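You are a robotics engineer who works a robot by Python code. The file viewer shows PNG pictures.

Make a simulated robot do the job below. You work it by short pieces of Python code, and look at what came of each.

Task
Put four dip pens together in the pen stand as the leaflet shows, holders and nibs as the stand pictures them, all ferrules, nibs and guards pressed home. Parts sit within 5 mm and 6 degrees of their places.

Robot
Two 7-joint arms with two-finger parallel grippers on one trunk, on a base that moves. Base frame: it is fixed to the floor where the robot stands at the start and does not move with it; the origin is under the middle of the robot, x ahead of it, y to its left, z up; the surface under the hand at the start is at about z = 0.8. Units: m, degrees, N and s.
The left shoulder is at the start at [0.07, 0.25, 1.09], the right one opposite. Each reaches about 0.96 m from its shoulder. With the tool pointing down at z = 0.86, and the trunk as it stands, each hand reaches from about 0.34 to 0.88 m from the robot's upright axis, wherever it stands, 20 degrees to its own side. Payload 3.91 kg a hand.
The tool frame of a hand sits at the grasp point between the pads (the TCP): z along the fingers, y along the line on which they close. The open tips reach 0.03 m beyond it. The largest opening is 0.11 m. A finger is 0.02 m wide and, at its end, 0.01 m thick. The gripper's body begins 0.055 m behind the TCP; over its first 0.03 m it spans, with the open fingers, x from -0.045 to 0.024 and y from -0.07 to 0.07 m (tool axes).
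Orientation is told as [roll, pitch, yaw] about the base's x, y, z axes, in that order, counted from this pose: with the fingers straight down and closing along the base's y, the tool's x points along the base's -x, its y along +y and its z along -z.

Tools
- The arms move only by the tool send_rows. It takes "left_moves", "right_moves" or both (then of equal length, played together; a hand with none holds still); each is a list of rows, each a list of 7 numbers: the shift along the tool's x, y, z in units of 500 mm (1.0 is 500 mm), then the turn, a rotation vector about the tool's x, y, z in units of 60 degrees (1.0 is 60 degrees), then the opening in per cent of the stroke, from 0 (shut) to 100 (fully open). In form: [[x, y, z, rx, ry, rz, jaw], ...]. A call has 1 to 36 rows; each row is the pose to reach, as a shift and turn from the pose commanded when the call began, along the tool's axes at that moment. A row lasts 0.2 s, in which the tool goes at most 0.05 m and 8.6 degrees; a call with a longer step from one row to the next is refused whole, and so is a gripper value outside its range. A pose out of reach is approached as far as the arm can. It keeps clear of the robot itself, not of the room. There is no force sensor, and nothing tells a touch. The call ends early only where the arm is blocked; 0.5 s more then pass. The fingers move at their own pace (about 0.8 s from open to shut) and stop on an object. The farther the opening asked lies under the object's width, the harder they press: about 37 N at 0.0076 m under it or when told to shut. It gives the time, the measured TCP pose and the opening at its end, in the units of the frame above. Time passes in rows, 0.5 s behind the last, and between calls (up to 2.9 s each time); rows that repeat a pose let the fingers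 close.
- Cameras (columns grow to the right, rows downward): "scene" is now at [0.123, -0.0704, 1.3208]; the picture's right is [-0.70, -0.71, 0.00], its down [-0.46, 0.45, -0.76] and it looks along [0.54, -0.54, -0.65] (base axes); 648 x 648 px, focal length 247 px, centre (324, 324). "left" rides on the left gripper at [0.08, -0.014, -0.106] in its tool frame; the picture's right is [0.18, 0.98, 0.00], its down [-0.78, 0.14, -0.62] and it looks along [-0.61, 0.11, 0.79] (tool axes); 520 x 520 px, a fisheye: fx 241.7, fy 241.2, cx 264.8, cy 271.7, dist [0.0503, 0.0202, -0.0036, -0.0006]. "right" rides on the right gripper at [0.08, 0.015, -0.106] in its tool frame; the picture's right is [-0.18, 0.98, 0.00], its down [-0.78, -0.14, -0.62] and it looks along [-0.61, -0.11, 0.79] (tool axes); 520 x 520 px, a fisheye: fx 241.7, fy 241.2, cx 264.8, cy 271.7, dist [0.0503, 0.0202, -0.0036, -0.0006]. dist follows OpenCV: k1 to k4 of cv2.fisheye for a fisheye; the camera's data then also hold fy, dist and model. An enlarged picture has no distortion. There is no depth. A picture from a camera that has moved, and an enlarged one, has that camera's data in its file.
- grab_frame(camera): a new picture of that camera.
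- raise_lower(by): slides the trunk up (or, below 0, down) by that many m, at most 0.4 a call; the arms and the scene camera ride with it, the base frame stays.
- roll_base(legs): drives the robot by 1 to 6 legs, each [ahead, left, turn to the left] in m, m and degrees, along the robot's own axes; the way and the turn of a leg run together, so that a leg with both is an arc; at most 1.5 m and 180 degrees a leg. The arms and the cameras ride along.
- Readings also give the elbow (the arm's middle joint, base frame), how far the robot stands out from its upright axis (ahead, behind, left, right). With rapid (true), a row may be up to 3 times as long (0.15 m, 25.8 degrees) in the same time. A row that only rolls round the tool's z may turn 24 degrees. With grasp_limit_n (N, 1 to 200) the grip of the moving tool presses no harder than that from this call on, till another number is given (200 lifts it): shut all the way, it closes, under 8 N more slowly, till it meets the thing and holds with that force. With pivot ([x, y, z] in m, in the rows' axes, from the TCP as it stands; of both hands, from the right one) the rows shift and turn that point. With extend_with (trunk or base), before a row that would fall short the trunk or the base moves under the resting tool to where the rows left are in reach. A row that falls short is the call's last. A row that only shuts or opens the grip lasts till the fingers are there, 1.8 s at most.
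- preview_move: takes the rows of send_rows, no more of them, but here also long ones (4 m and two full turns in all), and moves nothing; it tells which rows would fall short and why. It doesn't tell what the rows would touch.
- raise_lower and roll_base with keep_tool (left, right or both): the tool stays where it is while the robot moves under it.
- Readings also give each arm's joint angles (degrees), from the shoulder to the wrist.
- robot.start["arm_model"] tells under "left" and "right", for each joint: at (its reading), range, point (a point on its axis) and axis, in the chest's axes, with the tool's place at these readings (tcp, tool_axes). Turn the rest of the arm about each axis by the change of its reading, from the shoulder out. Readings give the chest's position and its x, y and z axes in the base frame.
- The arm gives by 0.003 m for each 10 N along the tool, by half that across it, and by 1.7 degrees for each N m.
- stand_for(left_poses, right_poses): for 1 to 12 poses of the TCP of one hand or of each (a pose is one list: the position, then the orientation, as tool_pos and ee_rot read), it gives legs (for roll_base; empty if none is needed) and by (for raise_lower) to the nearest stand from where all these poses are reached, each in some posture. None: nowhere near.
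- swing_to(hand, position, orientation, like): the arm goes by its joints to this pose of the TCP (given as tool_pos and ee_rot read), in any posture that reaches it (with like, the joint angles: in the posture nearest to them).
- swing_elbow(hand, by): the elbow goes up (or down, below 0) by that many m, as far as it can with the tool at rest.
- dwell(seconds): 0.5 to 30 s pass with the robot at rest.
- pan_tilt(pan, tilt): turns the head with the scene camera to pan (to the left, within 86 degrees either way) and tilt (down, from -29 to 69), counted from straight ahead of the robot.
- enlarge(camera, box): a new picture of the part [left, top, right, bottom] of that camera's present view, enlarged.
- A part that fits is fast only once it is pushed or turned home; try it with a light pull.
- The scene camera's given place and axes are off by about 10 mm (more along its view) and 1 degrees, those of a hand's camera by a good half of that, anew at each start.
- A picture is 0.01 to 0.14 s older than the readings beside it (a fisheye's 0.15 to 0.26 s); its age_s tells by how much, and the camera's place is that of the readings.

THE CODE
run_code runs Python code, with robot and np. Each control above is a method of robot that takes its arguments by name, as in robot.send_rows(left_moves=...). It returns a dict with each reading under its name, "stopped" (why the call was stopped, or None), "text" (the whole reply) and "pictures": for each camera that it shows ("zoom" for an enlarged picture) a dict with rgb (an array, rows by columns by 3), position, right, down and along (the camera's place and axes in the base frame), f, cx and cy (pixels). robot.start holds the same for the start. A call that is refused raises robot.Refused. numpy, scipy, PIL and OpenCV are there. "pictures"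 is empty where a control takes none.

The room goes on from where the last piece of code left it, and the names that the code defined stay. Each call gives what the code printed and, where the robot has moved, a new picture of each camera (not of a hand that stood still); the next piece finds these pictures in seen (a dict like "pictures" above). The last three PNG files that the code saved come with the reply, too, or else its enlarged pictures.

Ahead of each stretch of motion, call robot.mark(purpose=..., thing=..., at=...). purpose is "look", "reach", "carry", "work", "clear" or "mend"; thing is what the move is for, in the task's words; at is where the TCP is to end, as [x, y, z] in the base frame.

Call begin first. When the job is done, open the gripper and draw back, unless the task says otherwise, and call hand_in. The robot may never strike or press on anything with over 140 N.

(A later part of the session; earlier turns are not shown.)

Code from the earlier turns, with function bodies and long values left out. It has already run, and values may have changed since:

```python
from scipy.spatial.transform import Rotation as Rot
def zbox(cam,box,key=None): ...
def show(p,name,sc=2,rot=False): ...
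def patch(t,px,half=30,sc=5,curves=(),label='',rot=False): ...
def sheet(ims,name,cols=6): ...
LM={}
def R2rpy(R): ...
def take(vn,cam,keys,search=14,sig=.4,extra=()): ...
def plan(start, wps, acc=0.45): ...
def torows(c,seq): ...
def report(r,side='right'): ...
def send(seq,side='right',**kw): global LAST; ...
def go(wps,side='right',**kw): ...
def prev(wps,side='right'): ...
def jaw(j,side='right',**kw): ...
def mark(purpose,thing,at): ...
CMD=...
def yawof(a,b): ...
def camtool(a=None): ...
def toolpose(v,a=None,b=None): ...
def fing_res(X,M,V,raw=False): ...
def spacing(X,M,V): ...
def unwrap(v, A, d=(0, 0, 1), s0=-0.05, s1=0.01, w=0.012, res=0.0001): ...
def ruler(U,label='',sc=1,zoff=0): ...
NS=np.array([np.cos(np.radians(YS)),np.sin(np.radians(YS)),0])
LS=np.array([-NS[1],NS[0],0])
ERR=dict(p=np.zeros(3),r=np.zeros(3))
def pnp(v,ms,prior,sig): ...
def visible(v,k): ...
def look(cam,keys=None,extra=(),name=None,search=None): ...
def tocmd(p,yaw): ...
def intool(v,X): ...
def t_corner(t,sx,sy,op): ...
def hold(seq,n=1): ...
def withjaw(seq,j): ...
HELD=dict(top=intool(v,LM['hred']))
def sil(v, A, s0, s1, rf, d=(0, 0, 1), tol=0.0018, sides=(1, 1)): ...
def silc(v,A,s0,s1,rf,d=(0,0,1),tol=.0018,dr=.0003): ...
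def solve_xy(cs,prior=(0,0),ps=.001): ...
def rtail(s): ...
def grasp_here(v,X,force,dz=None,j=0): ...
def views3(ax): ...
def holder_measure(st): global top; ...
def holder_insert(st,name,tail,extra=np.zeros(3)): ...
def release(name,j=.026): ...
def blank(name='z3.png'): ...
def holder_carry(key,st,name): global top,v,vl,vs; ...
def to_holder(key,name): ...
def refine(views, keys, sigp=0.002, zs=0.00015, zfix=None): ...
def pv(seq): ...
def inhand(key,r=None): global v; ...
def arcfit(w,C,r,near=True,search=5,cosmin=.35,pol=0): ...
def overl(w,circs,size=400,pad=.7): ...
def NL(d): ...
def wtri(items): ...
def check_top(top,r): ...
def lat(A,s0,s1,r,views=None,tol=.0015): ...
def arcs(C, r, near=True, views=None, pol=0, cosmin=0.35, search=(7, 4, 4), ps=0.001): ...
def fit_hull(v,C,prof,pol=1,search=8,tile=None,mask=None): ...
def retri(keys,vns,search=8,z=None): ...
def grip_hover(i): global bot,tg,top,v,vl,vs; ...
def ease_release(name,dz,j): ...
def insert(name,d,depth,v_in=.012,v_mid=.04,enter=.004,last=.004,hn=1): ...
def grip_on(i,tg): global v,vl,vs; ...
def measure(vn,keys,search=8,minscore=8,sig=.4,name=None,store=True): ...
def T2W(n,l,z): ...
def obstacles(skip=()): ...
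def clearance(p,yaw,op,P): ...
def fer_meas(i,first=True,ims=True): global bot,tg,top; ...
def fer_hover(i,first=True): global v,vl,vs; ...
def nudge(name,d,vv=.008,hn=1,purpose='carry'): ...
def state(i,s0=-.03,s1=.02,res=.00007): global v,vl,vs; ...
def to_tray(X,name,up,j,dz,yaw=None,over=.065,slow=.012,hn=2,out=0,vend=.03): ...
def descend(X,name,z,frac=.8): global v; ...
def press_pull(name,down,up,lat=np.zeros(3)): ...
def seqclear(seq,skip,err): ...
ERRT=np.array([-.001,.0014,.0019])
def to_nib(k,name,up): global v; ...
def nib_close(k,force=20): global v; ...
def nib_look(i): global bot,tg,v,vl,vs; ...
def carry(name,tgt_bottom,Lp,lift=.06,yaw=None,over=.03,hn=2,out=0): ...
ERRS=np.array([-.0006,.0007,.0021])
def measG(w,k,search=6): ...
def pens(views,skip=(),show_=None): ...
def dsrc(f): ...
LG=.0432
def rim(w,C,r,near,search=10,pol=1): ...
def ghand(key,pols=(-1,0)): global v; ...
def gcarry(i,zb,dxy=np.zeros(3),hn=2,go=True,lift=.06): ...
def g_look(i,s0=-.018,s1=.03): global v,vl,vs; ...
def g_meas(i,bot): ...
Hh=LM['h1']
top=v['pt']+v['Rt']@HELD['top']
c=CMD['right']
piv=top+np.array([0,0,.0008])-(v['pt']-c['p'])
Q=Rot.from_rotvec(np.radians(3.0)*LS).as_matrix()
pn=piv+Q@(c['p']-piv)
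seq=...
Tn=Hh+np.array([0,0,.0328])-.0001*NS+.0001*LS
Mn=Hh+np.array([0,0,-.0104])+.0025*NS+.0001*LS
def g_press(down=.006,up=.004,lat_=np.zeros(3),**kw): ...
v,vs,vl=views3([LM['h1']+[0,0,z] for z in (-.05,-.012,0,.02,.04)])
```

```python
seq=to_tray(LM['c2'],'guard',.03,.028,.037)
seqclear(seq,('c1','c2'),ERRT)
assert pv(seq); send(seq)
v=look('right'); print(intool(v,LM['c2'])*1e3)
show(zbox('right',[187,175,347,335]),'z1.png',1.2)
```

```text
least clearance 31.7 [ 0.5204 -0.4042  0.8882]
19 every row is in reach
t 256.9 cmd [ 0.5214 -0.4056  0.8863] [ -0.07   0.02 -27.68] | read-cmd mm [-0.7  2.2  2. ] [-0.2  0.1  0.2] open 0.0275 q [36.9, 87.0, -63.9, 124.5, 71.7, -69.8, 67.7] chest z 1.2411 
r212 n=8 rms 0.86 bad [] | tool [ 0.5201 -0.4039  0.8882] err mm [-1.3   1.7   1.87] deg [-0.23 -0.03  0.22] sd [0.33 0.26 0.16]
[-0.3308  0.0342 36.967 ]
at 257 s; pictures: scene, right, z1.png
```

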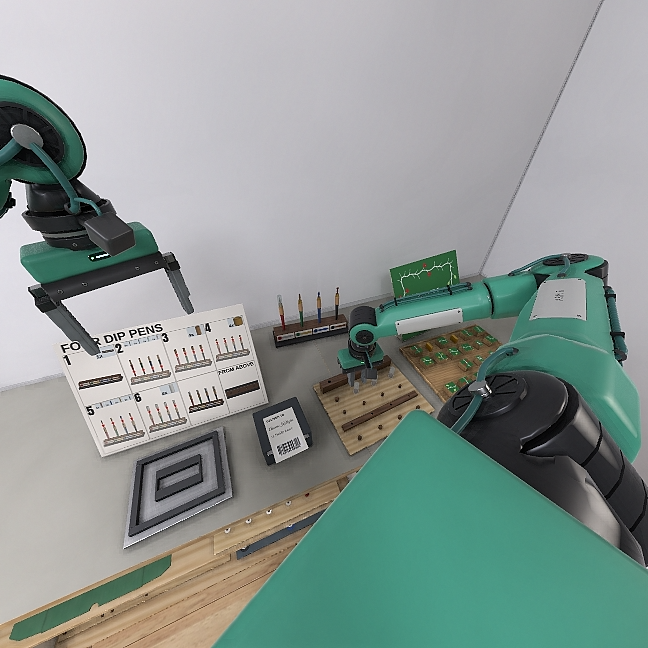

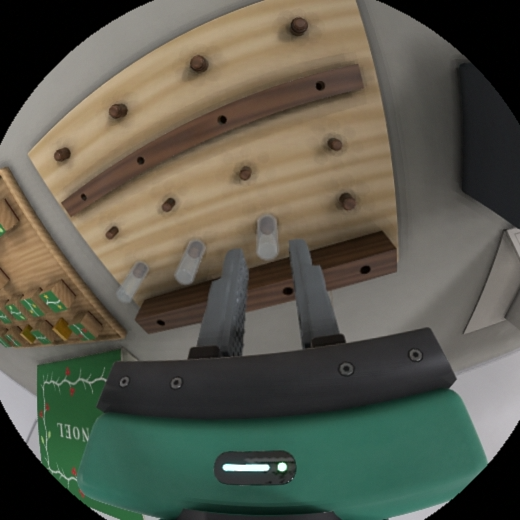

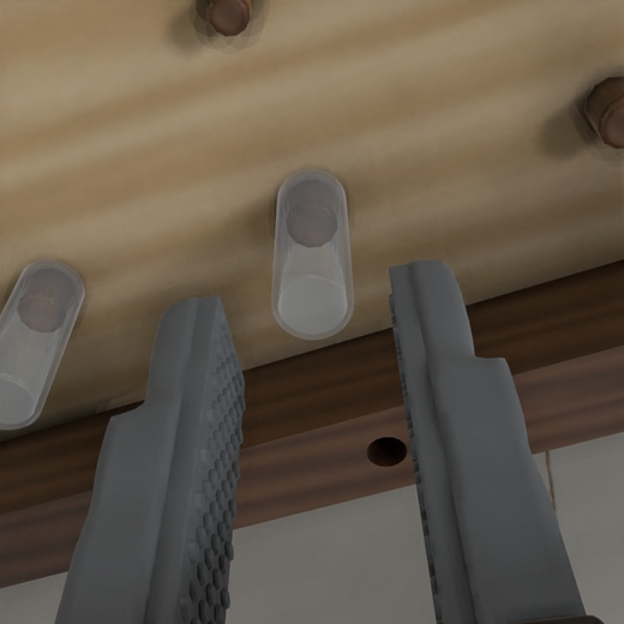

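```python
descend(LM['c2'],'guard',LM['c2'][2]+.008)
jaw(0,grasp_limit_n=26)
ghand('c2')
```

```text
t 258.2 cmd [ 0.5216 -0.4058  0.8573] [ -0.07   0.02 -27.68] | read-cmd mm [1.1 2.1 1.2] [-0.2  0.1  0.2] open 0.0275 q [34.9, 84.9, -65.3, 122.1, 68.9, -67.4, 68.0] chest z 1.2411 
r213 n=5 rms 0.58 bad [] | tool [ 0.5209 -0.4046  0.8607] err mm [-0.73  1.28  3.35] deg [-0.26  0.12  0.25] sd [0.34 0.3  0.34]
[0.6144 0.1494 9.4837] tips over tray 22.6
t 259.0 cmd [ 0.5216 -0.4058  0.8573] [ -0.07   0.02 -27.68] | read-cmd mm [1.3 1.7 1.1] [0.3 0.2 0.2] open 0.0142 q [34.8, 85.1, -65.3, 122.0, 69.3, -66.9, 67.6] chest z 1.2411 
r214 n=5 rms 0.58 bad [] | tool [ 0.5213 -0.4048  0.859 ] err mm [-0.38  1.06  1.64] deg [-0.03  0.13  0.24] sd [0.35 0.34 0.38]
top moved [-0.12 -0.1   0.  ] bottom moved [-0.13 -0.07  0.  ] res 0.57 0.27
in hand top [1.14 0.04 7.77] bottom [ 1.05  0.19 50.97] ax [ 0.002  -0.0035 -1.    ]
at 259 s; pictures: scene, right, z2.png, z1.png
```

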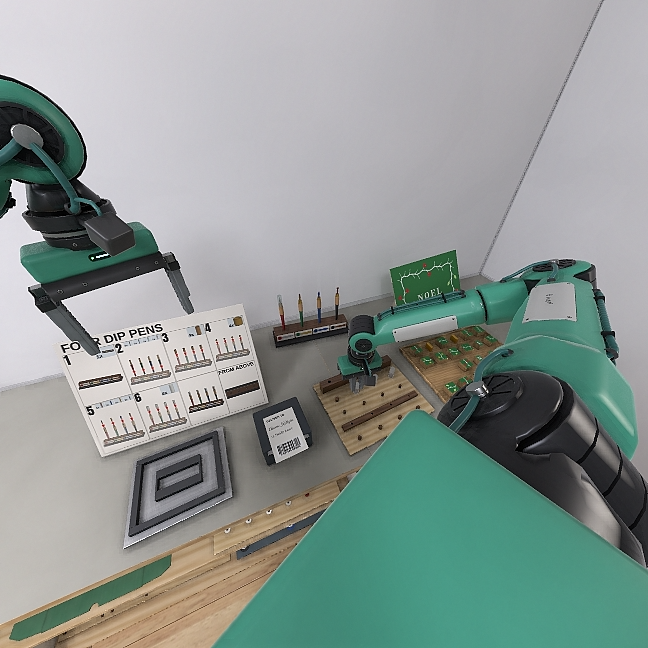

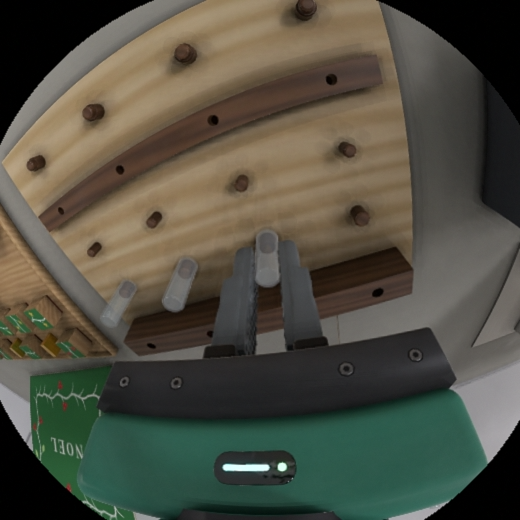

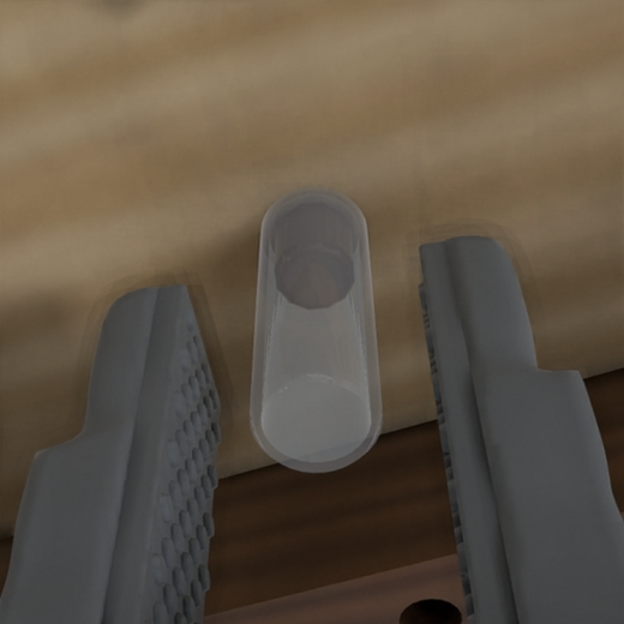

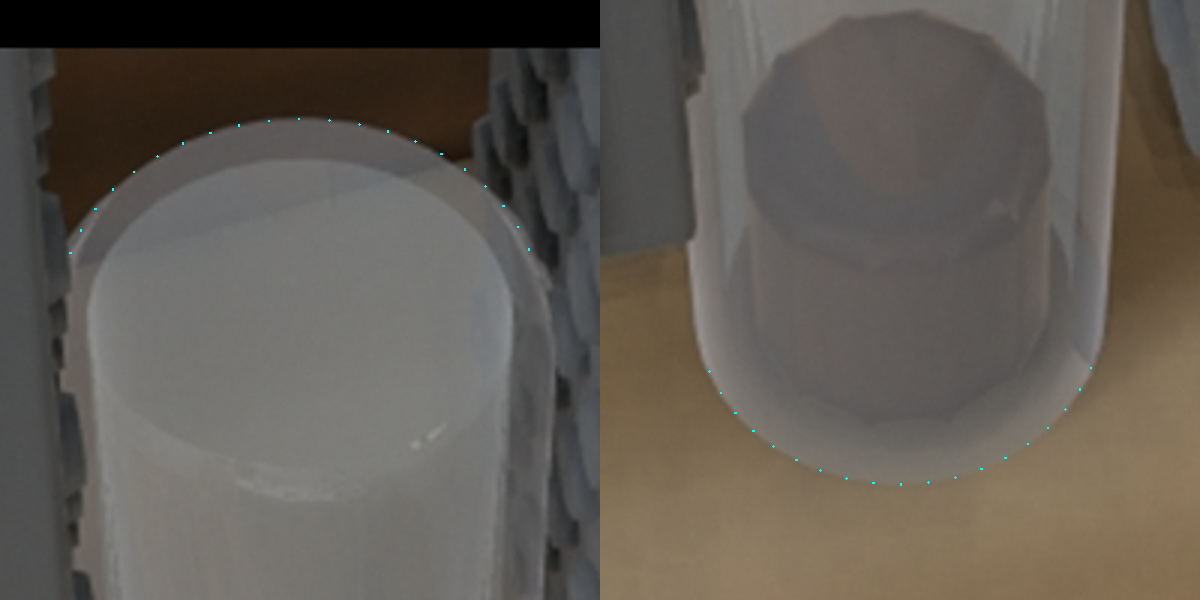

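```python
ERRS=np.array([-.00095,.00065,.0021])
LM['h2'][:2]=LM['G2'][:2]; 
gcarry(2,.0015)
bot=g_look(2)
g_meas(2,bot)
```

```text
27 every row is in reach
t 264.5 cmd [ 0.8385 -0.4623  1.0122] [ -0.07   0.02 -27.68] | read-cmd mm [-0.1  1.5  1.2] [0.3 0.2 0.2] open 0.0142 q [70.1, 50.2, -58.8, 65.3, 71.9, -98.4, 37.7] chest z 1.2404 
r215 n=4 rms 0.46 bad [] | tool [ 0.837  -0.4614  1.0137] err mm [-1.55  0.95  1.45] deg [ 0.16 -0.    0.17] sd [0.66 0.56 0.23]
s216 n=14 rms 0.49 bad []
l217 n=6 rms 0.16 bad []
predicted mouth [-0.75  0.05  0.85]
   G1 N,L,z [ -0.09  -0.15 106.99] sd [0.18 0.18 0.08] seen ['s216', 'l217', 'r215']
   G2 N,L,z [  0.41  -0.14 106.99] sd [0.18 0.19 0.08] seen ['s216', 'l217', 'r215']
   G3 N,L,z [ -0.79   0.04 107.  ] sd [0.17 0.18 0.08] seen ['s216', 'l217', 'r215']
   G4 N,L,z [ -0.19  -0.15 107.  ] sd [0.18 0.19 0.08] seen ['s216', 'l217', 'r215']
   cost 2.6
   err [-1.7437  1.0944  1.4561] [ 0.1177 -0.0664  0.172 ]
tool err [-1.74  1.09  1.46] mouth - G [-1.04  0.26  0.86] G-h [  0.12  -0.17 -11.01]
mouth by rim [-0.83  0.07  0.86] cork top by rim [  0.85  -0.42 -11.01] in hand [ 0.96  0.17 50.97] 0.23465246402568413 0.8491965302907057
    r215 c 0.80 dr 0.30 sc 4    s216 c 0.21 dr -0.03 sc 95    l217 c 0.33 dr -0.06 sc 74 -> NL [ 0.2  -0.58]
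mouth - ferrule [-1.03  0.65  0.86]
at 265 s; pictures: scene, right, z1.png, z2.png
```

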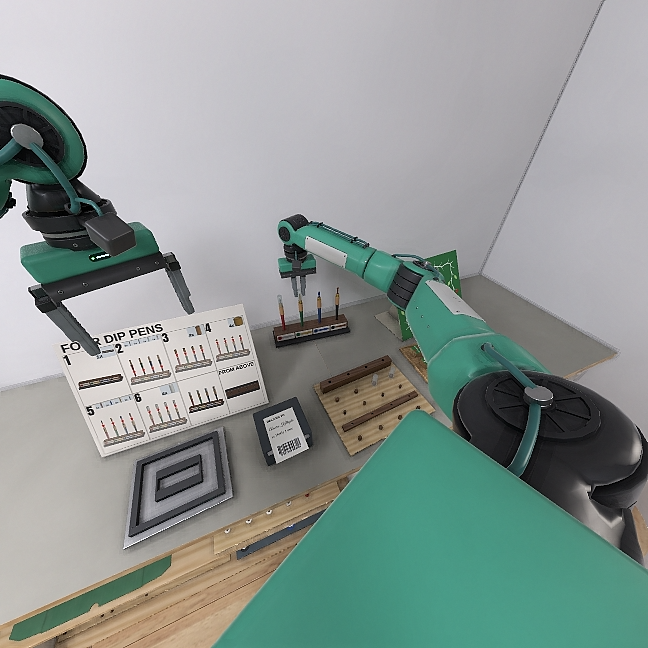

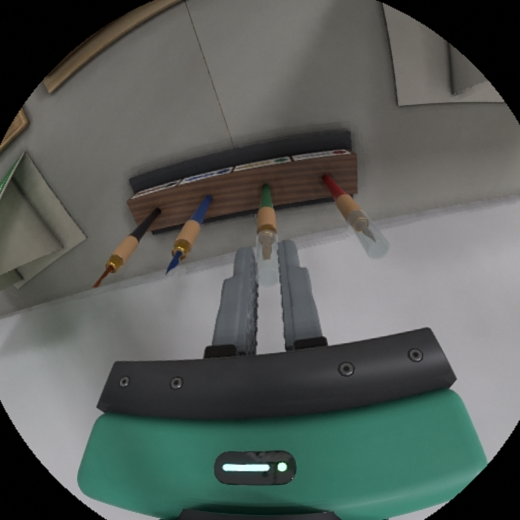

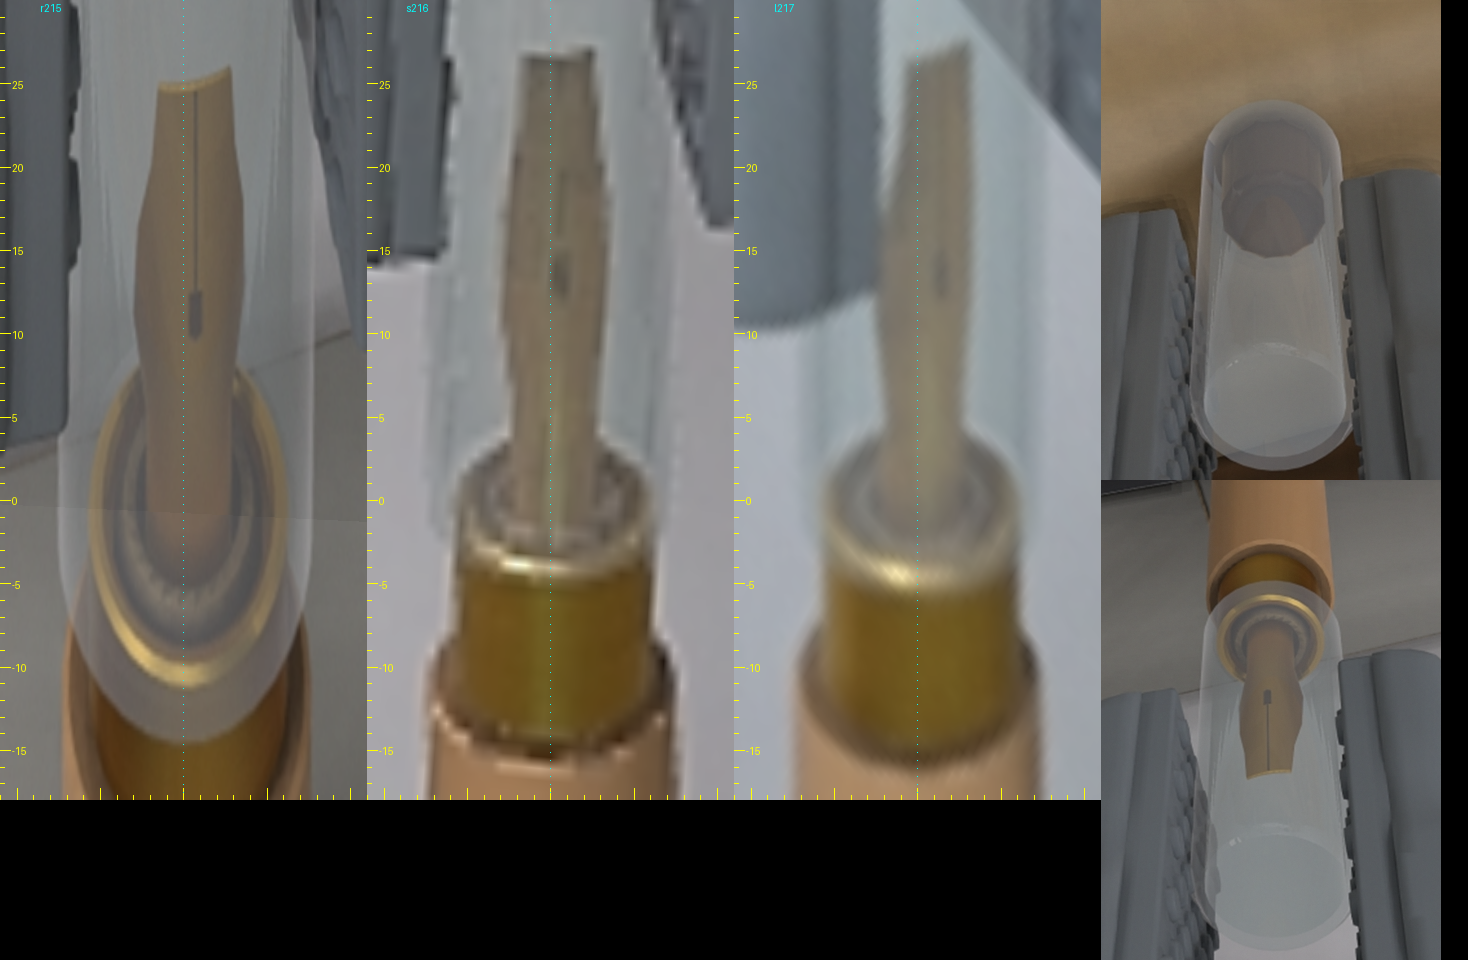

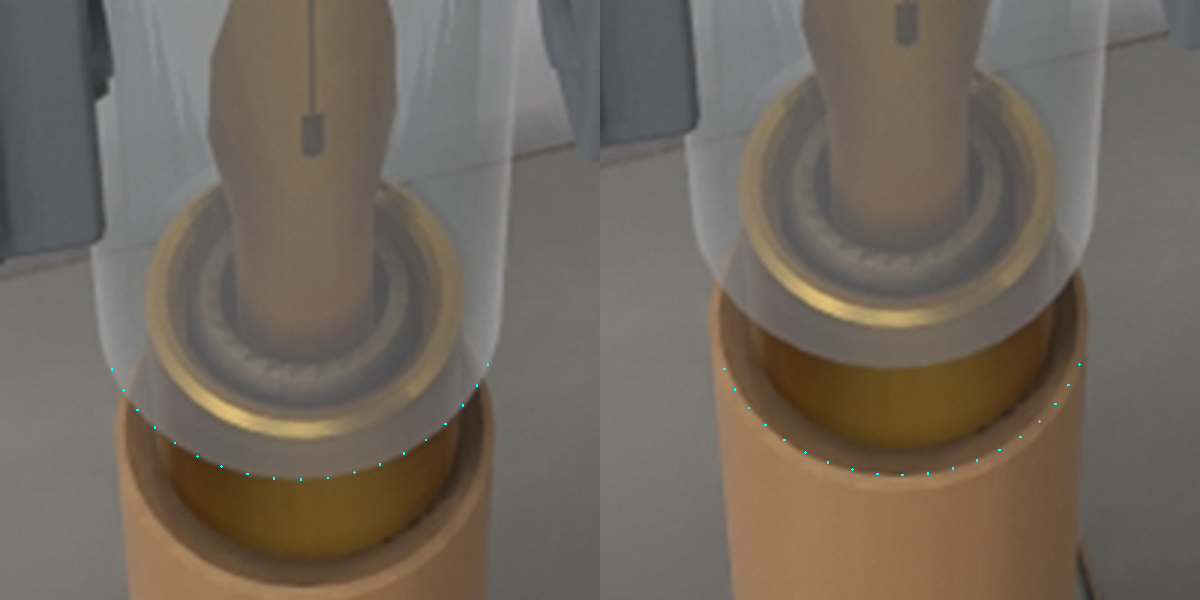

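```python
nudge('guard',.0009*NS-.00045*LS,vv=.006,hn=2)
bot=g_look(2)
g_meas(2,bot)
```

```text
t 265.2 cmd [ 0.8391 -0.4632  1.0122] [ -0.07   0.02 -27.68] | read-cmd mm [0.5 2.5 1.5] [0.3 0.2 0.2] open 0.0142 q [70.3, 50.1, -58.8, 65.0, 71.9, -98.4, 37.5] chest z 1.2404 
r218 n=4 rms 0.40 bad [] | tool [ 0.8375 -0.4617  1.0144] err mm [-1.56  1.48  2.16] deg [ 0.13 -0.09  0.23] sd [0.62 0.54 0.22]
s219 n=14 rms 0.46 bad []
l220 n=6 rms 0.25 bad []
predicted mouth [-0.03  0.07  1.56]
   G1 N,L,z [ -0.25  -0.14 106.99] sd [0.18 0.18 0.08] seen ['s219', 'l220', 'r218']
   G2 N,L,z [  0.36  -0.09 107.  ] sd [0.18 0.19 0.08] seen ['s219', 'l220', 'r218']
   G3 N,L,z [ -0.83   0.07 107.  ] sd [0.17 0.18 0.08] seen ['s219', 'l220', 'r218']
   G4 N,L,z [ -0.14  -0.12 107.  ] sd [0.18 0.19 0.08] seen ['s219', 'l220', 'r218']
   cost 2.3
   err [-1.5747  1.627   2.1989] [ 0.0848 -0.0911  0.2203]
tool err [-1.57  1.63  2.2 ] mouth - G [-0.16  0.3   1.61] G-h [  0.07  -0.13 -11.01]
mouth by rim [0.01 0.14 1.6 ] cork top by rim [  0.74  -0.25 -11.01] in hand [ 0.95  0.16 50.97] 0.6667268238417596 0.9889744366682538
    r218 c 0.21 dr 0.02 sc 7    s219 c 0.20 dr -0.04 sc 98    l220 c 0.36 dr -0.09 sc 78 -> NL [-0.28 -0.17]
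mouth - ferrule [0.29 0.31 1.6 ]
at 265 s; pictures: scene, z1.png, z2.png
```

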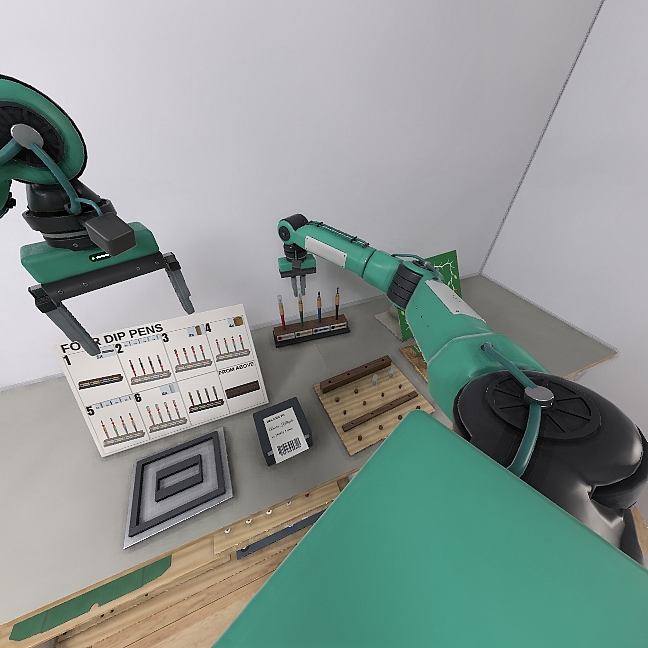

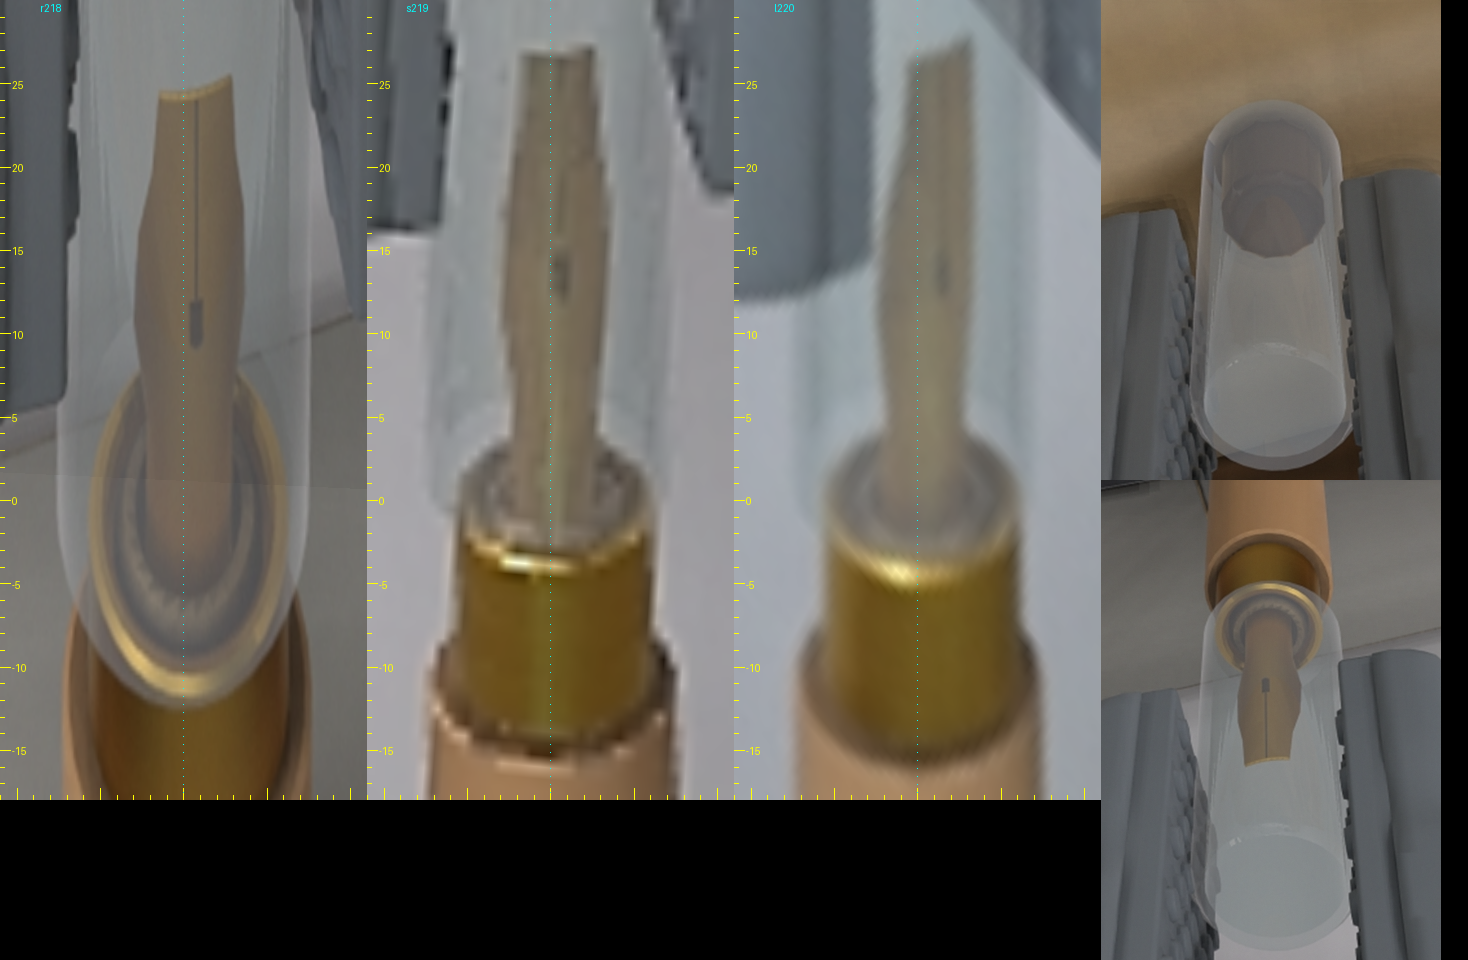

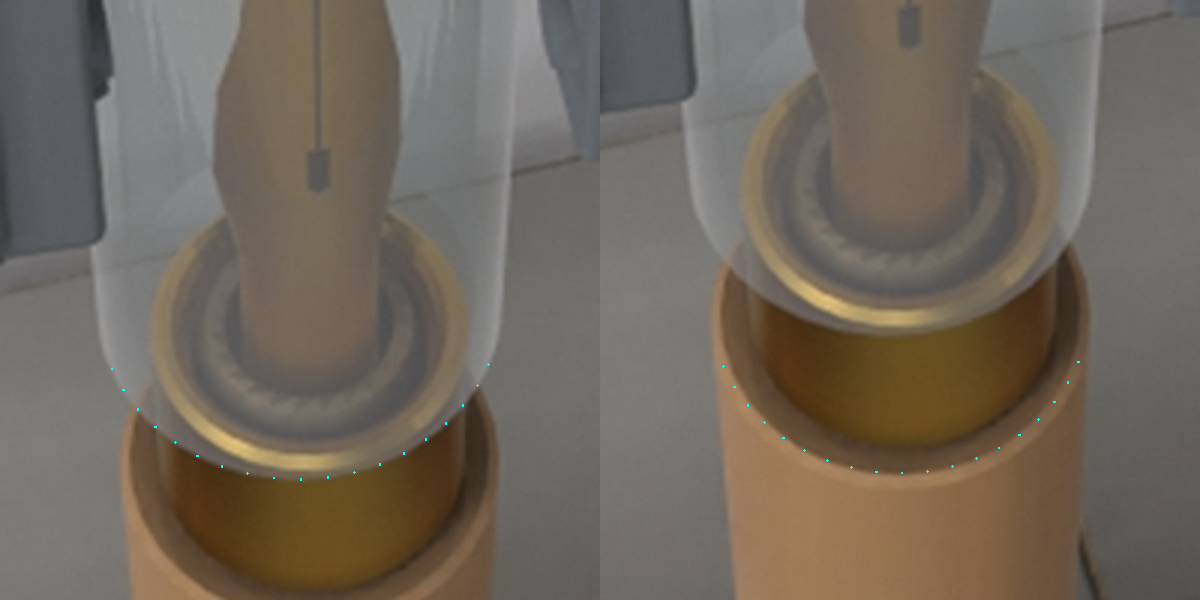

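```python
insert('guard', -.00025*LS-np.array([0,0,.0018]), .0100, v_in=.006, v_mid=.012, hn=1)
bot=g_look(2,s0=-.025,s1=.04)
pens([vs,vl,v],skip=('G2',))
```

```text
t 267.6 cmd [ 0.839  -0.4634  1.0004] [ -0.07   0.02 -27.68] | read-cmd mm [0.2 1.9 1.4] [ 0.1 -0.3  0.3] open 0.0136 q [69.0, 50.2, -58.8, 65.3, 71.4, -97.0, 37.7] chest z 1.2403 
r221 n=4 rms 0.22 bad [] | tool [ 0.838  -0.4623  1.0019] err mm [-1.    1.09  1.5 ] deg [ 0.05 -0.15  0.18] sd [0.63 0.53 0.22]
s222 n=14 rms 0.42 bad []
l223 n=6 rms 0.23 bad []
predicted mouth [  0.73  -0.29 -10.9 ]
   G1 N,L,z [ -0.17  -0.09 106.98] sd [0.19 0.18 0.08] seen ['s222', 'l223', 'r221']
   G2 N,L,z [ -2.12  -0.59 106.99] sd [0.19 0.19 0.08] seen ['s222', 'l223', 'r221']
   G3 N,L,z [ -0.8    0.06 107.  ] sd [0.18 0.18 0.08] seen ['s222', 'l223', 'r221']
   G4 N,L,z [ -0.07  -0.12 106.99] sd [0.18 0.2  0.08] seen ['s222', 'l223', 'r221']
   cost 4.1
   err [-1.8024  1.5352  1.6381] [-0.0912 -0.4142  0.1799]
at 268 s; pictures: scene, right, z1.png
```

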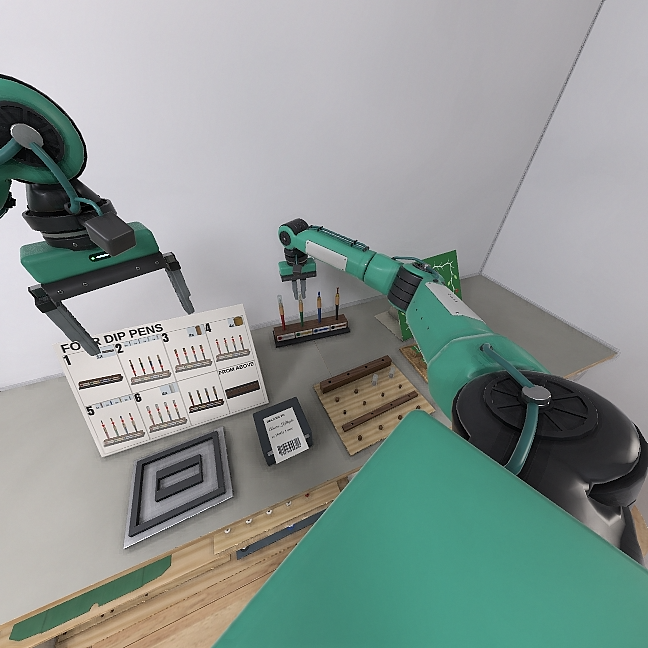

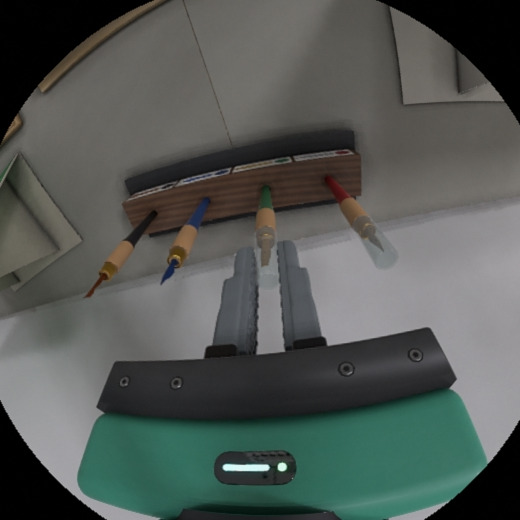

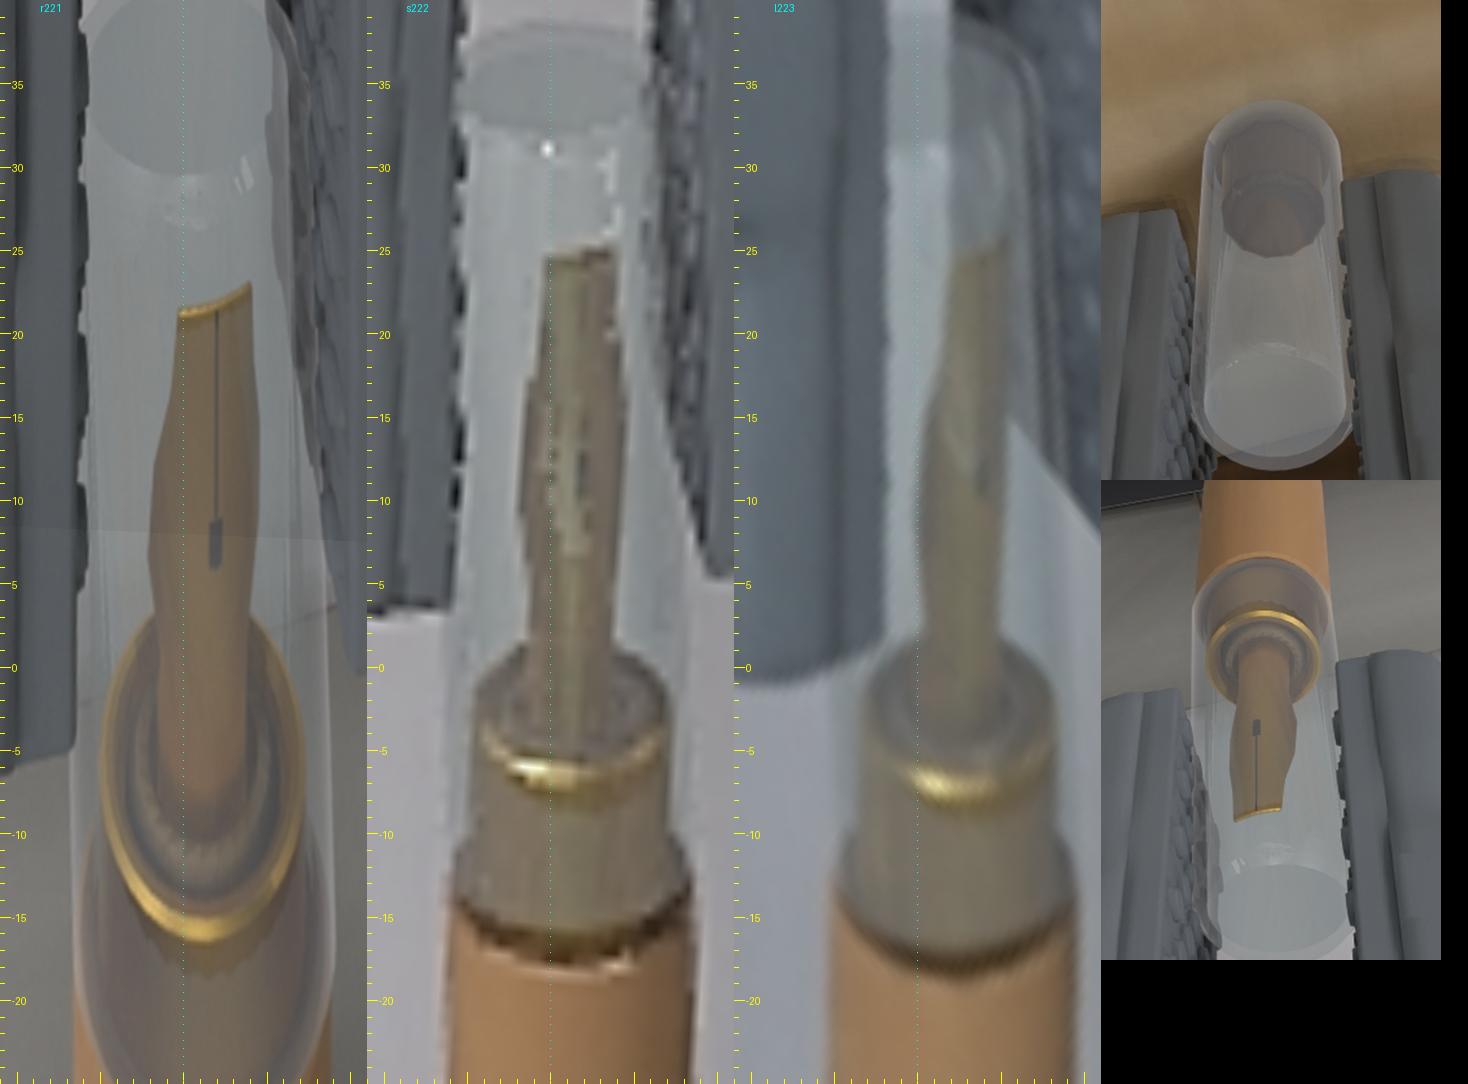

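```python
def g_tilt(i,dT=0,dM=0):
    Hh=LM['h%d'%i]
    top=v['pt']+v['Rt']@HELD['top']; bot=v['pt']+v['Rt']@(HELD['top']-LG*HELD['ax'])
    T,m1=rim(v,top+dT*NS,.007,False,pol=0,search=12); M,m2=rim(v,bot+dM*NS,.0075,True,pol=0,search=10)
    print('top',NL(T-Hh),'pred',NL(top-Hh),'mouth',NL(M-Hh),'pred',NL(bot-Hh),m1['res'],m2['res'])
    for s0,s1,r in ((-.040,-.034,.0075),(-.026,-.020,.0075),(-.009,-.004,.006)):
        try: print(s0); lat(Hh+dM*.6*NS,s0,s1,r,tol=.003)
        except Exception as e: print(e)
    sheet([patch(m['tile'],m['px'],100,3,[m['P']],'',rot=True) for m in (m1,m2)],'z2.png')
    sheet([ruler(unwrap(w,Hh,s0=-.06,s1=.045,w=.014,res=.0001),w['name']) for w in (v,vs,vl)],'z1.png',4)
    return T,M,top,bot
T,M,top,bot=g_tilt(2,.001,-.003)
```

```text
top [ 1.78 -0.64 32.43] pred [-0.3  -0.46 32.43] mouth [ -2.81  -0.97 -10.77] pred [  0.08  -0.27 -10.77] 0.7450314065896156 0.46550473969207995
-0.04
    r221 c 0.77 dr 0.08 sc 9    s222 c 0.76 dr -0.01 sc 66    l223 c 0.94 dr -0.05 sc 51 -> NL [-0.45 -0.71]
-0.026
    r221 c 0.85 dr 0.11 sc 11    s222 c 0.80 dr -0.09 sc 78    l223 c 1.15 dr -0.03 sc 54 -> NL [-0.67 -0.75]
-0.009
    r221 c 2.45 dr 0.15 sc 13    s222 c 0.84 dr 0.05 sc 50    l223 c 1.41 dr 0.20 sc 36 -> NL [ 0.13 -1.81]
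at 268 s; pictures: z2.png, z1.png
```

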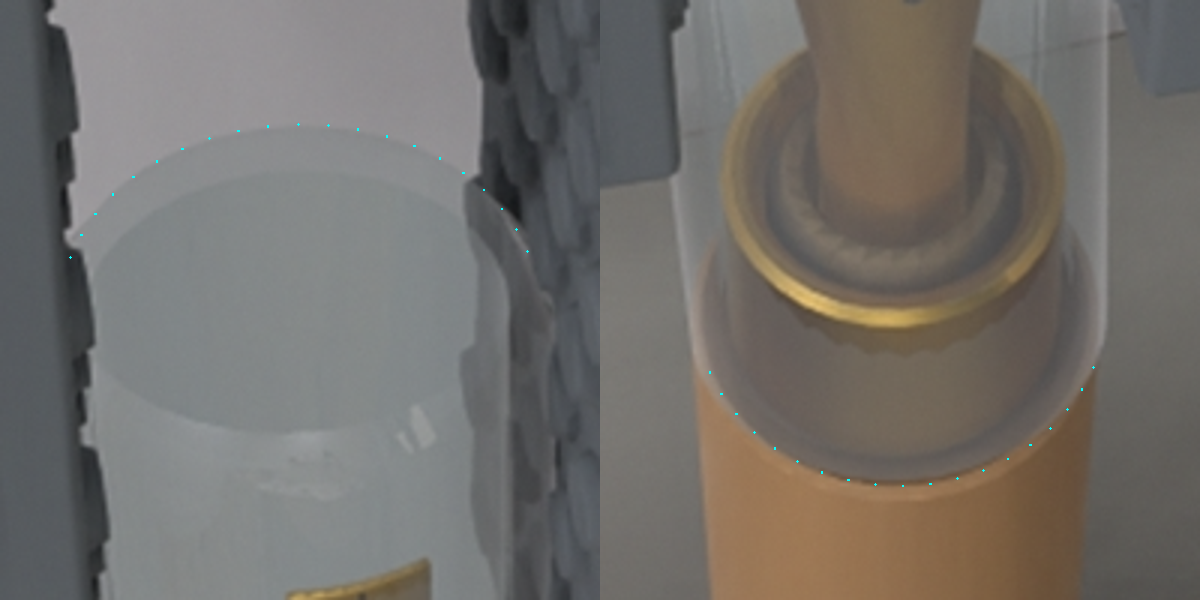

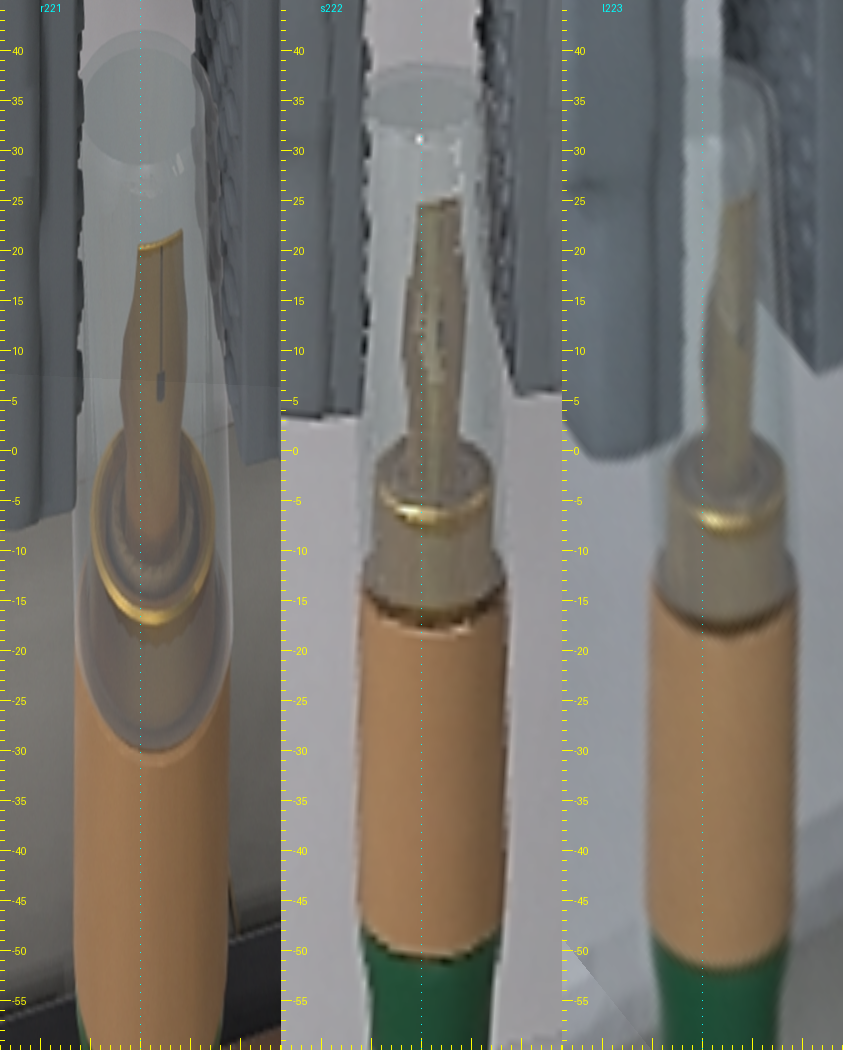

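```python
def g_right(i,ang,zp=.013):
    Hh=LM['h%d'%i]; c=CMD['right']
    piv=np.r_[(v['pt']+v['Rt']@(HELD['top']-.02*HELD['ax']))[:2],Hh[2]+zp]-(v['pt']-c['p'])
    f=lambda a:dict(p=piv+Rot.from_rotvec(np.radians(a)*LS).as_matrix()@(c['p']-piv),R=Rot.from_rotvec(np.radians(a)*LS).as_matrix()@c['R'],j=c['j'])
    us=(.25,.7,1,1) if abs(ang)<4 else (.1,.35,.65,.9,1,1)
    seq=[f(ang*u) for u in us]
    mark('mend','guard',seq[-1]['p']+ERRS)
    assert pv(seq); send(seq)
Hh=LM['h2']
Tn=Hh+np.array([0,0,.0328])+.0025*NS-.0006*LS; Mn=Hh+np.array([0,0,-.0100])-.0035*NS-.0009*LS
g_right(2,-7.5)
HELD['top']=intool(v,Tn); HELD['ax']=v['Rt'].T@((Tn-Mn)/np.linalg.norm(Tn-Mn))
bot=g_look(2,s0=-.025,s1=.04)
pens([vs,vl,v],skip=('G2',))
```

```text
6 every row is in reach
t 269.1 cmd [ 0.8358 -0.4617  1.0003] [ -0.06  -7.48 -27.68] | read-cmd mm [ 1.4  2.4 -0.2] [ 0.2 -0.  -0. ] open 0.0136 q [66.8, 53.3, -58.4, 72.7, 67.9, -91.7, 41.8] chest z 1.2404 
r224 n=4 rms 0.41 bad [] | tool [ 0.8339 -0.4594  1.0022] err mm [-1.97  2.3   1.91] deg [ 0.09 -0.45  0.07] sd [0.6  0.58 0.27]
s225 n=14 rms 0.50 bad []
l226 n=6 rms 0.18 bad []
predicted mouth [-1.02 -0.12 -9.96]
   G1 N,L,z [ -0.39  -0.09 106.99] sd [0.2  0.18 0.08] seen ['s225', 'l226', 'r224']
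   G2 N,L,z [  0.19  -0.22 107.  ] sd [0.18 0.19 0.08] seen ['s225', 'l226', 'r224']
   G3 N,L,z [ -0.93  -0.   107.01] sd [0.18 0.19 0.08] seen ['s225', 'l226', 'r224']
   G4 N,L,z [ -0.25  -0.11 107.  ] sd [0.19 0.21 0.08] seen ['s225', 'l226', 'r224']
   cost 4.2
   err [-1.253   2.1314  1.8445] [ 0.1579 -0.2223  0.0492]
at 269 s; pictures: scene, right, z1.png
```

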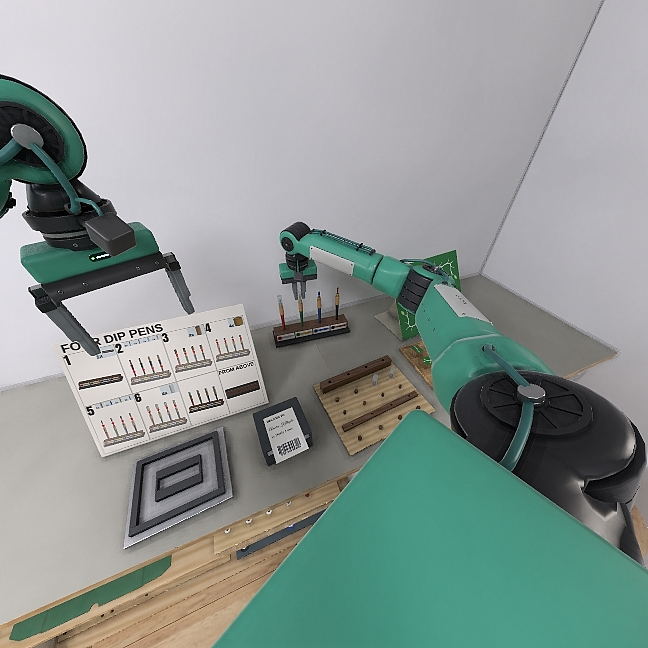

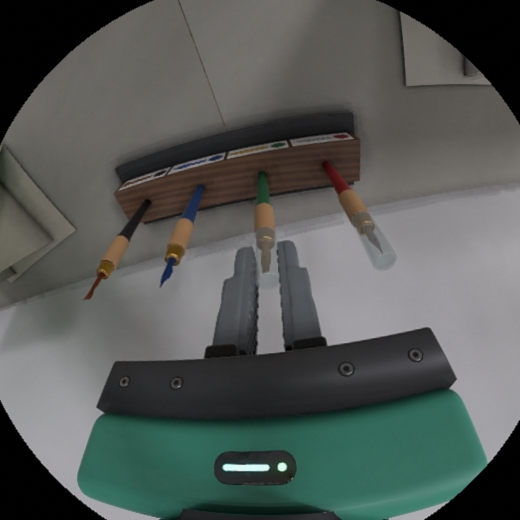

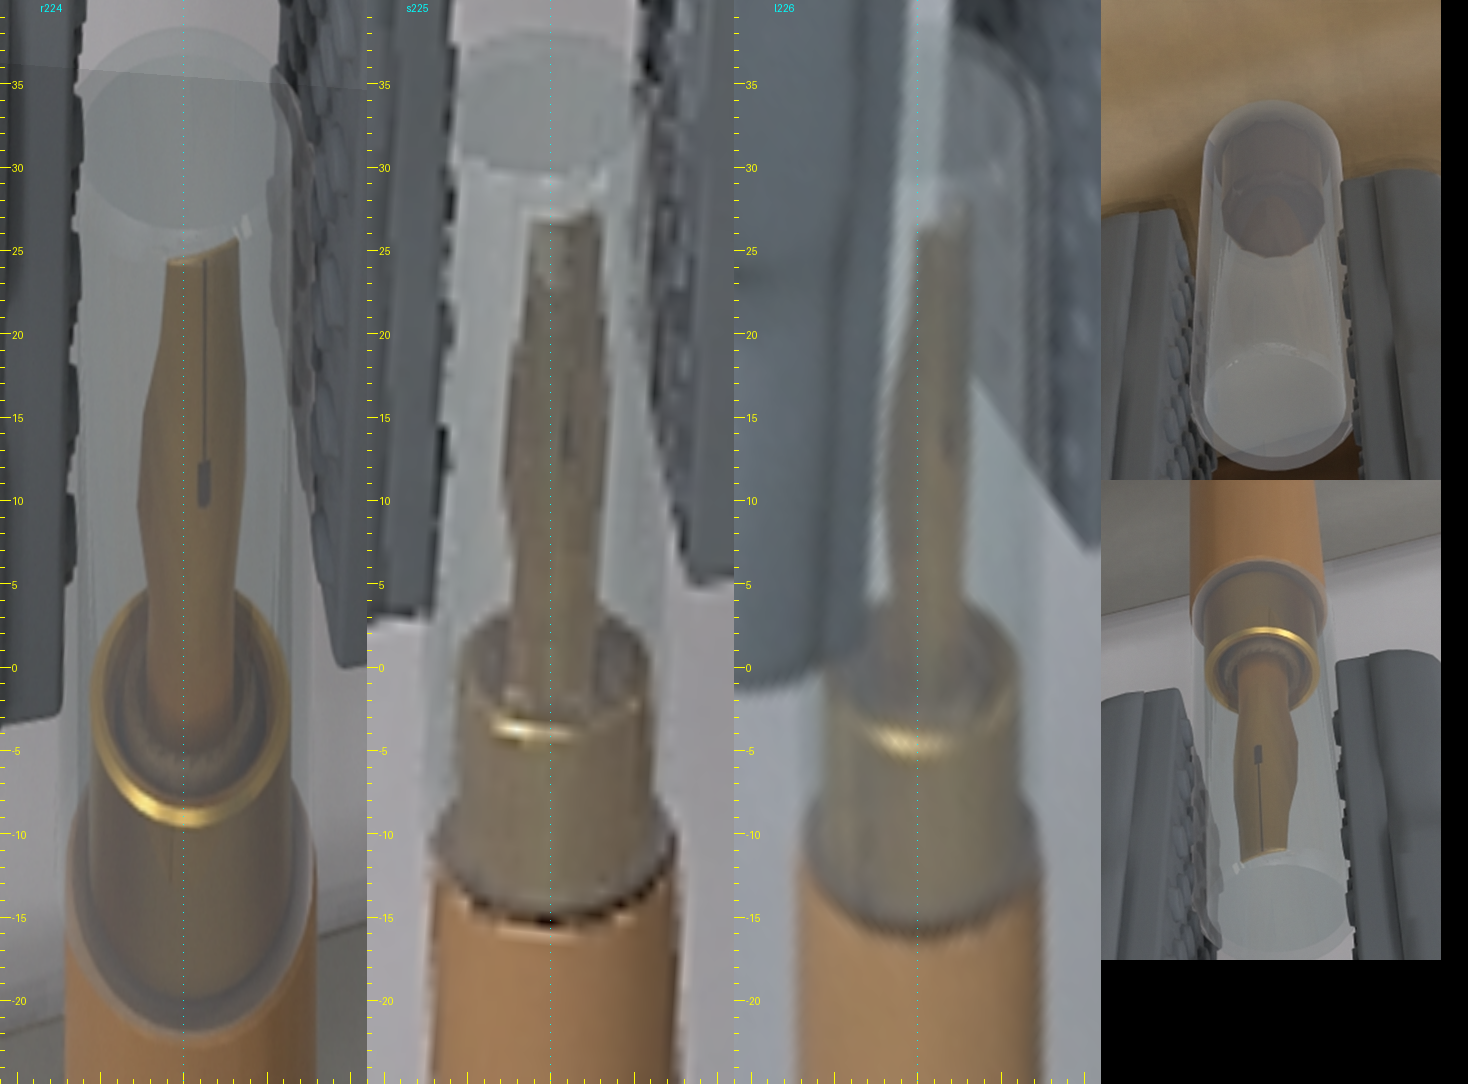

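```python
g_press(.0063,.0035,-.0002*LS,grasp_limit_n=30)
state(2,s0=-.055,s1=.042,res=.0001)
```

```text
t 271.1 cmd [ 0.8357 -0.4619  1.0038] [ -0.06  -7.48 -27.68] | read-cmd mm [0.5 2.5 1.5] [ 0.2  0.1 -0. ] open 0.0135 q [66.9, 53.3, -58.1, 72.9, 68.0, -92.2, 41.8] chest z 1.2403 
r227 n=4 rms 0.34 bad [] | tool [ 0.8349 -0.4605  1.0043] err mm [-0.83  1.36  0.48] deg [ 0.11 -0.25 -0.  ] sd [0.61 0.52 0.24]
s228 n=14 rms 0.47 bad []
l229 n=6 rms 0.33 bad []
held top (if not slipped) [ 0.81 -0.5  35.31]
at 271 s; pictures: scene, right, z1.png
```

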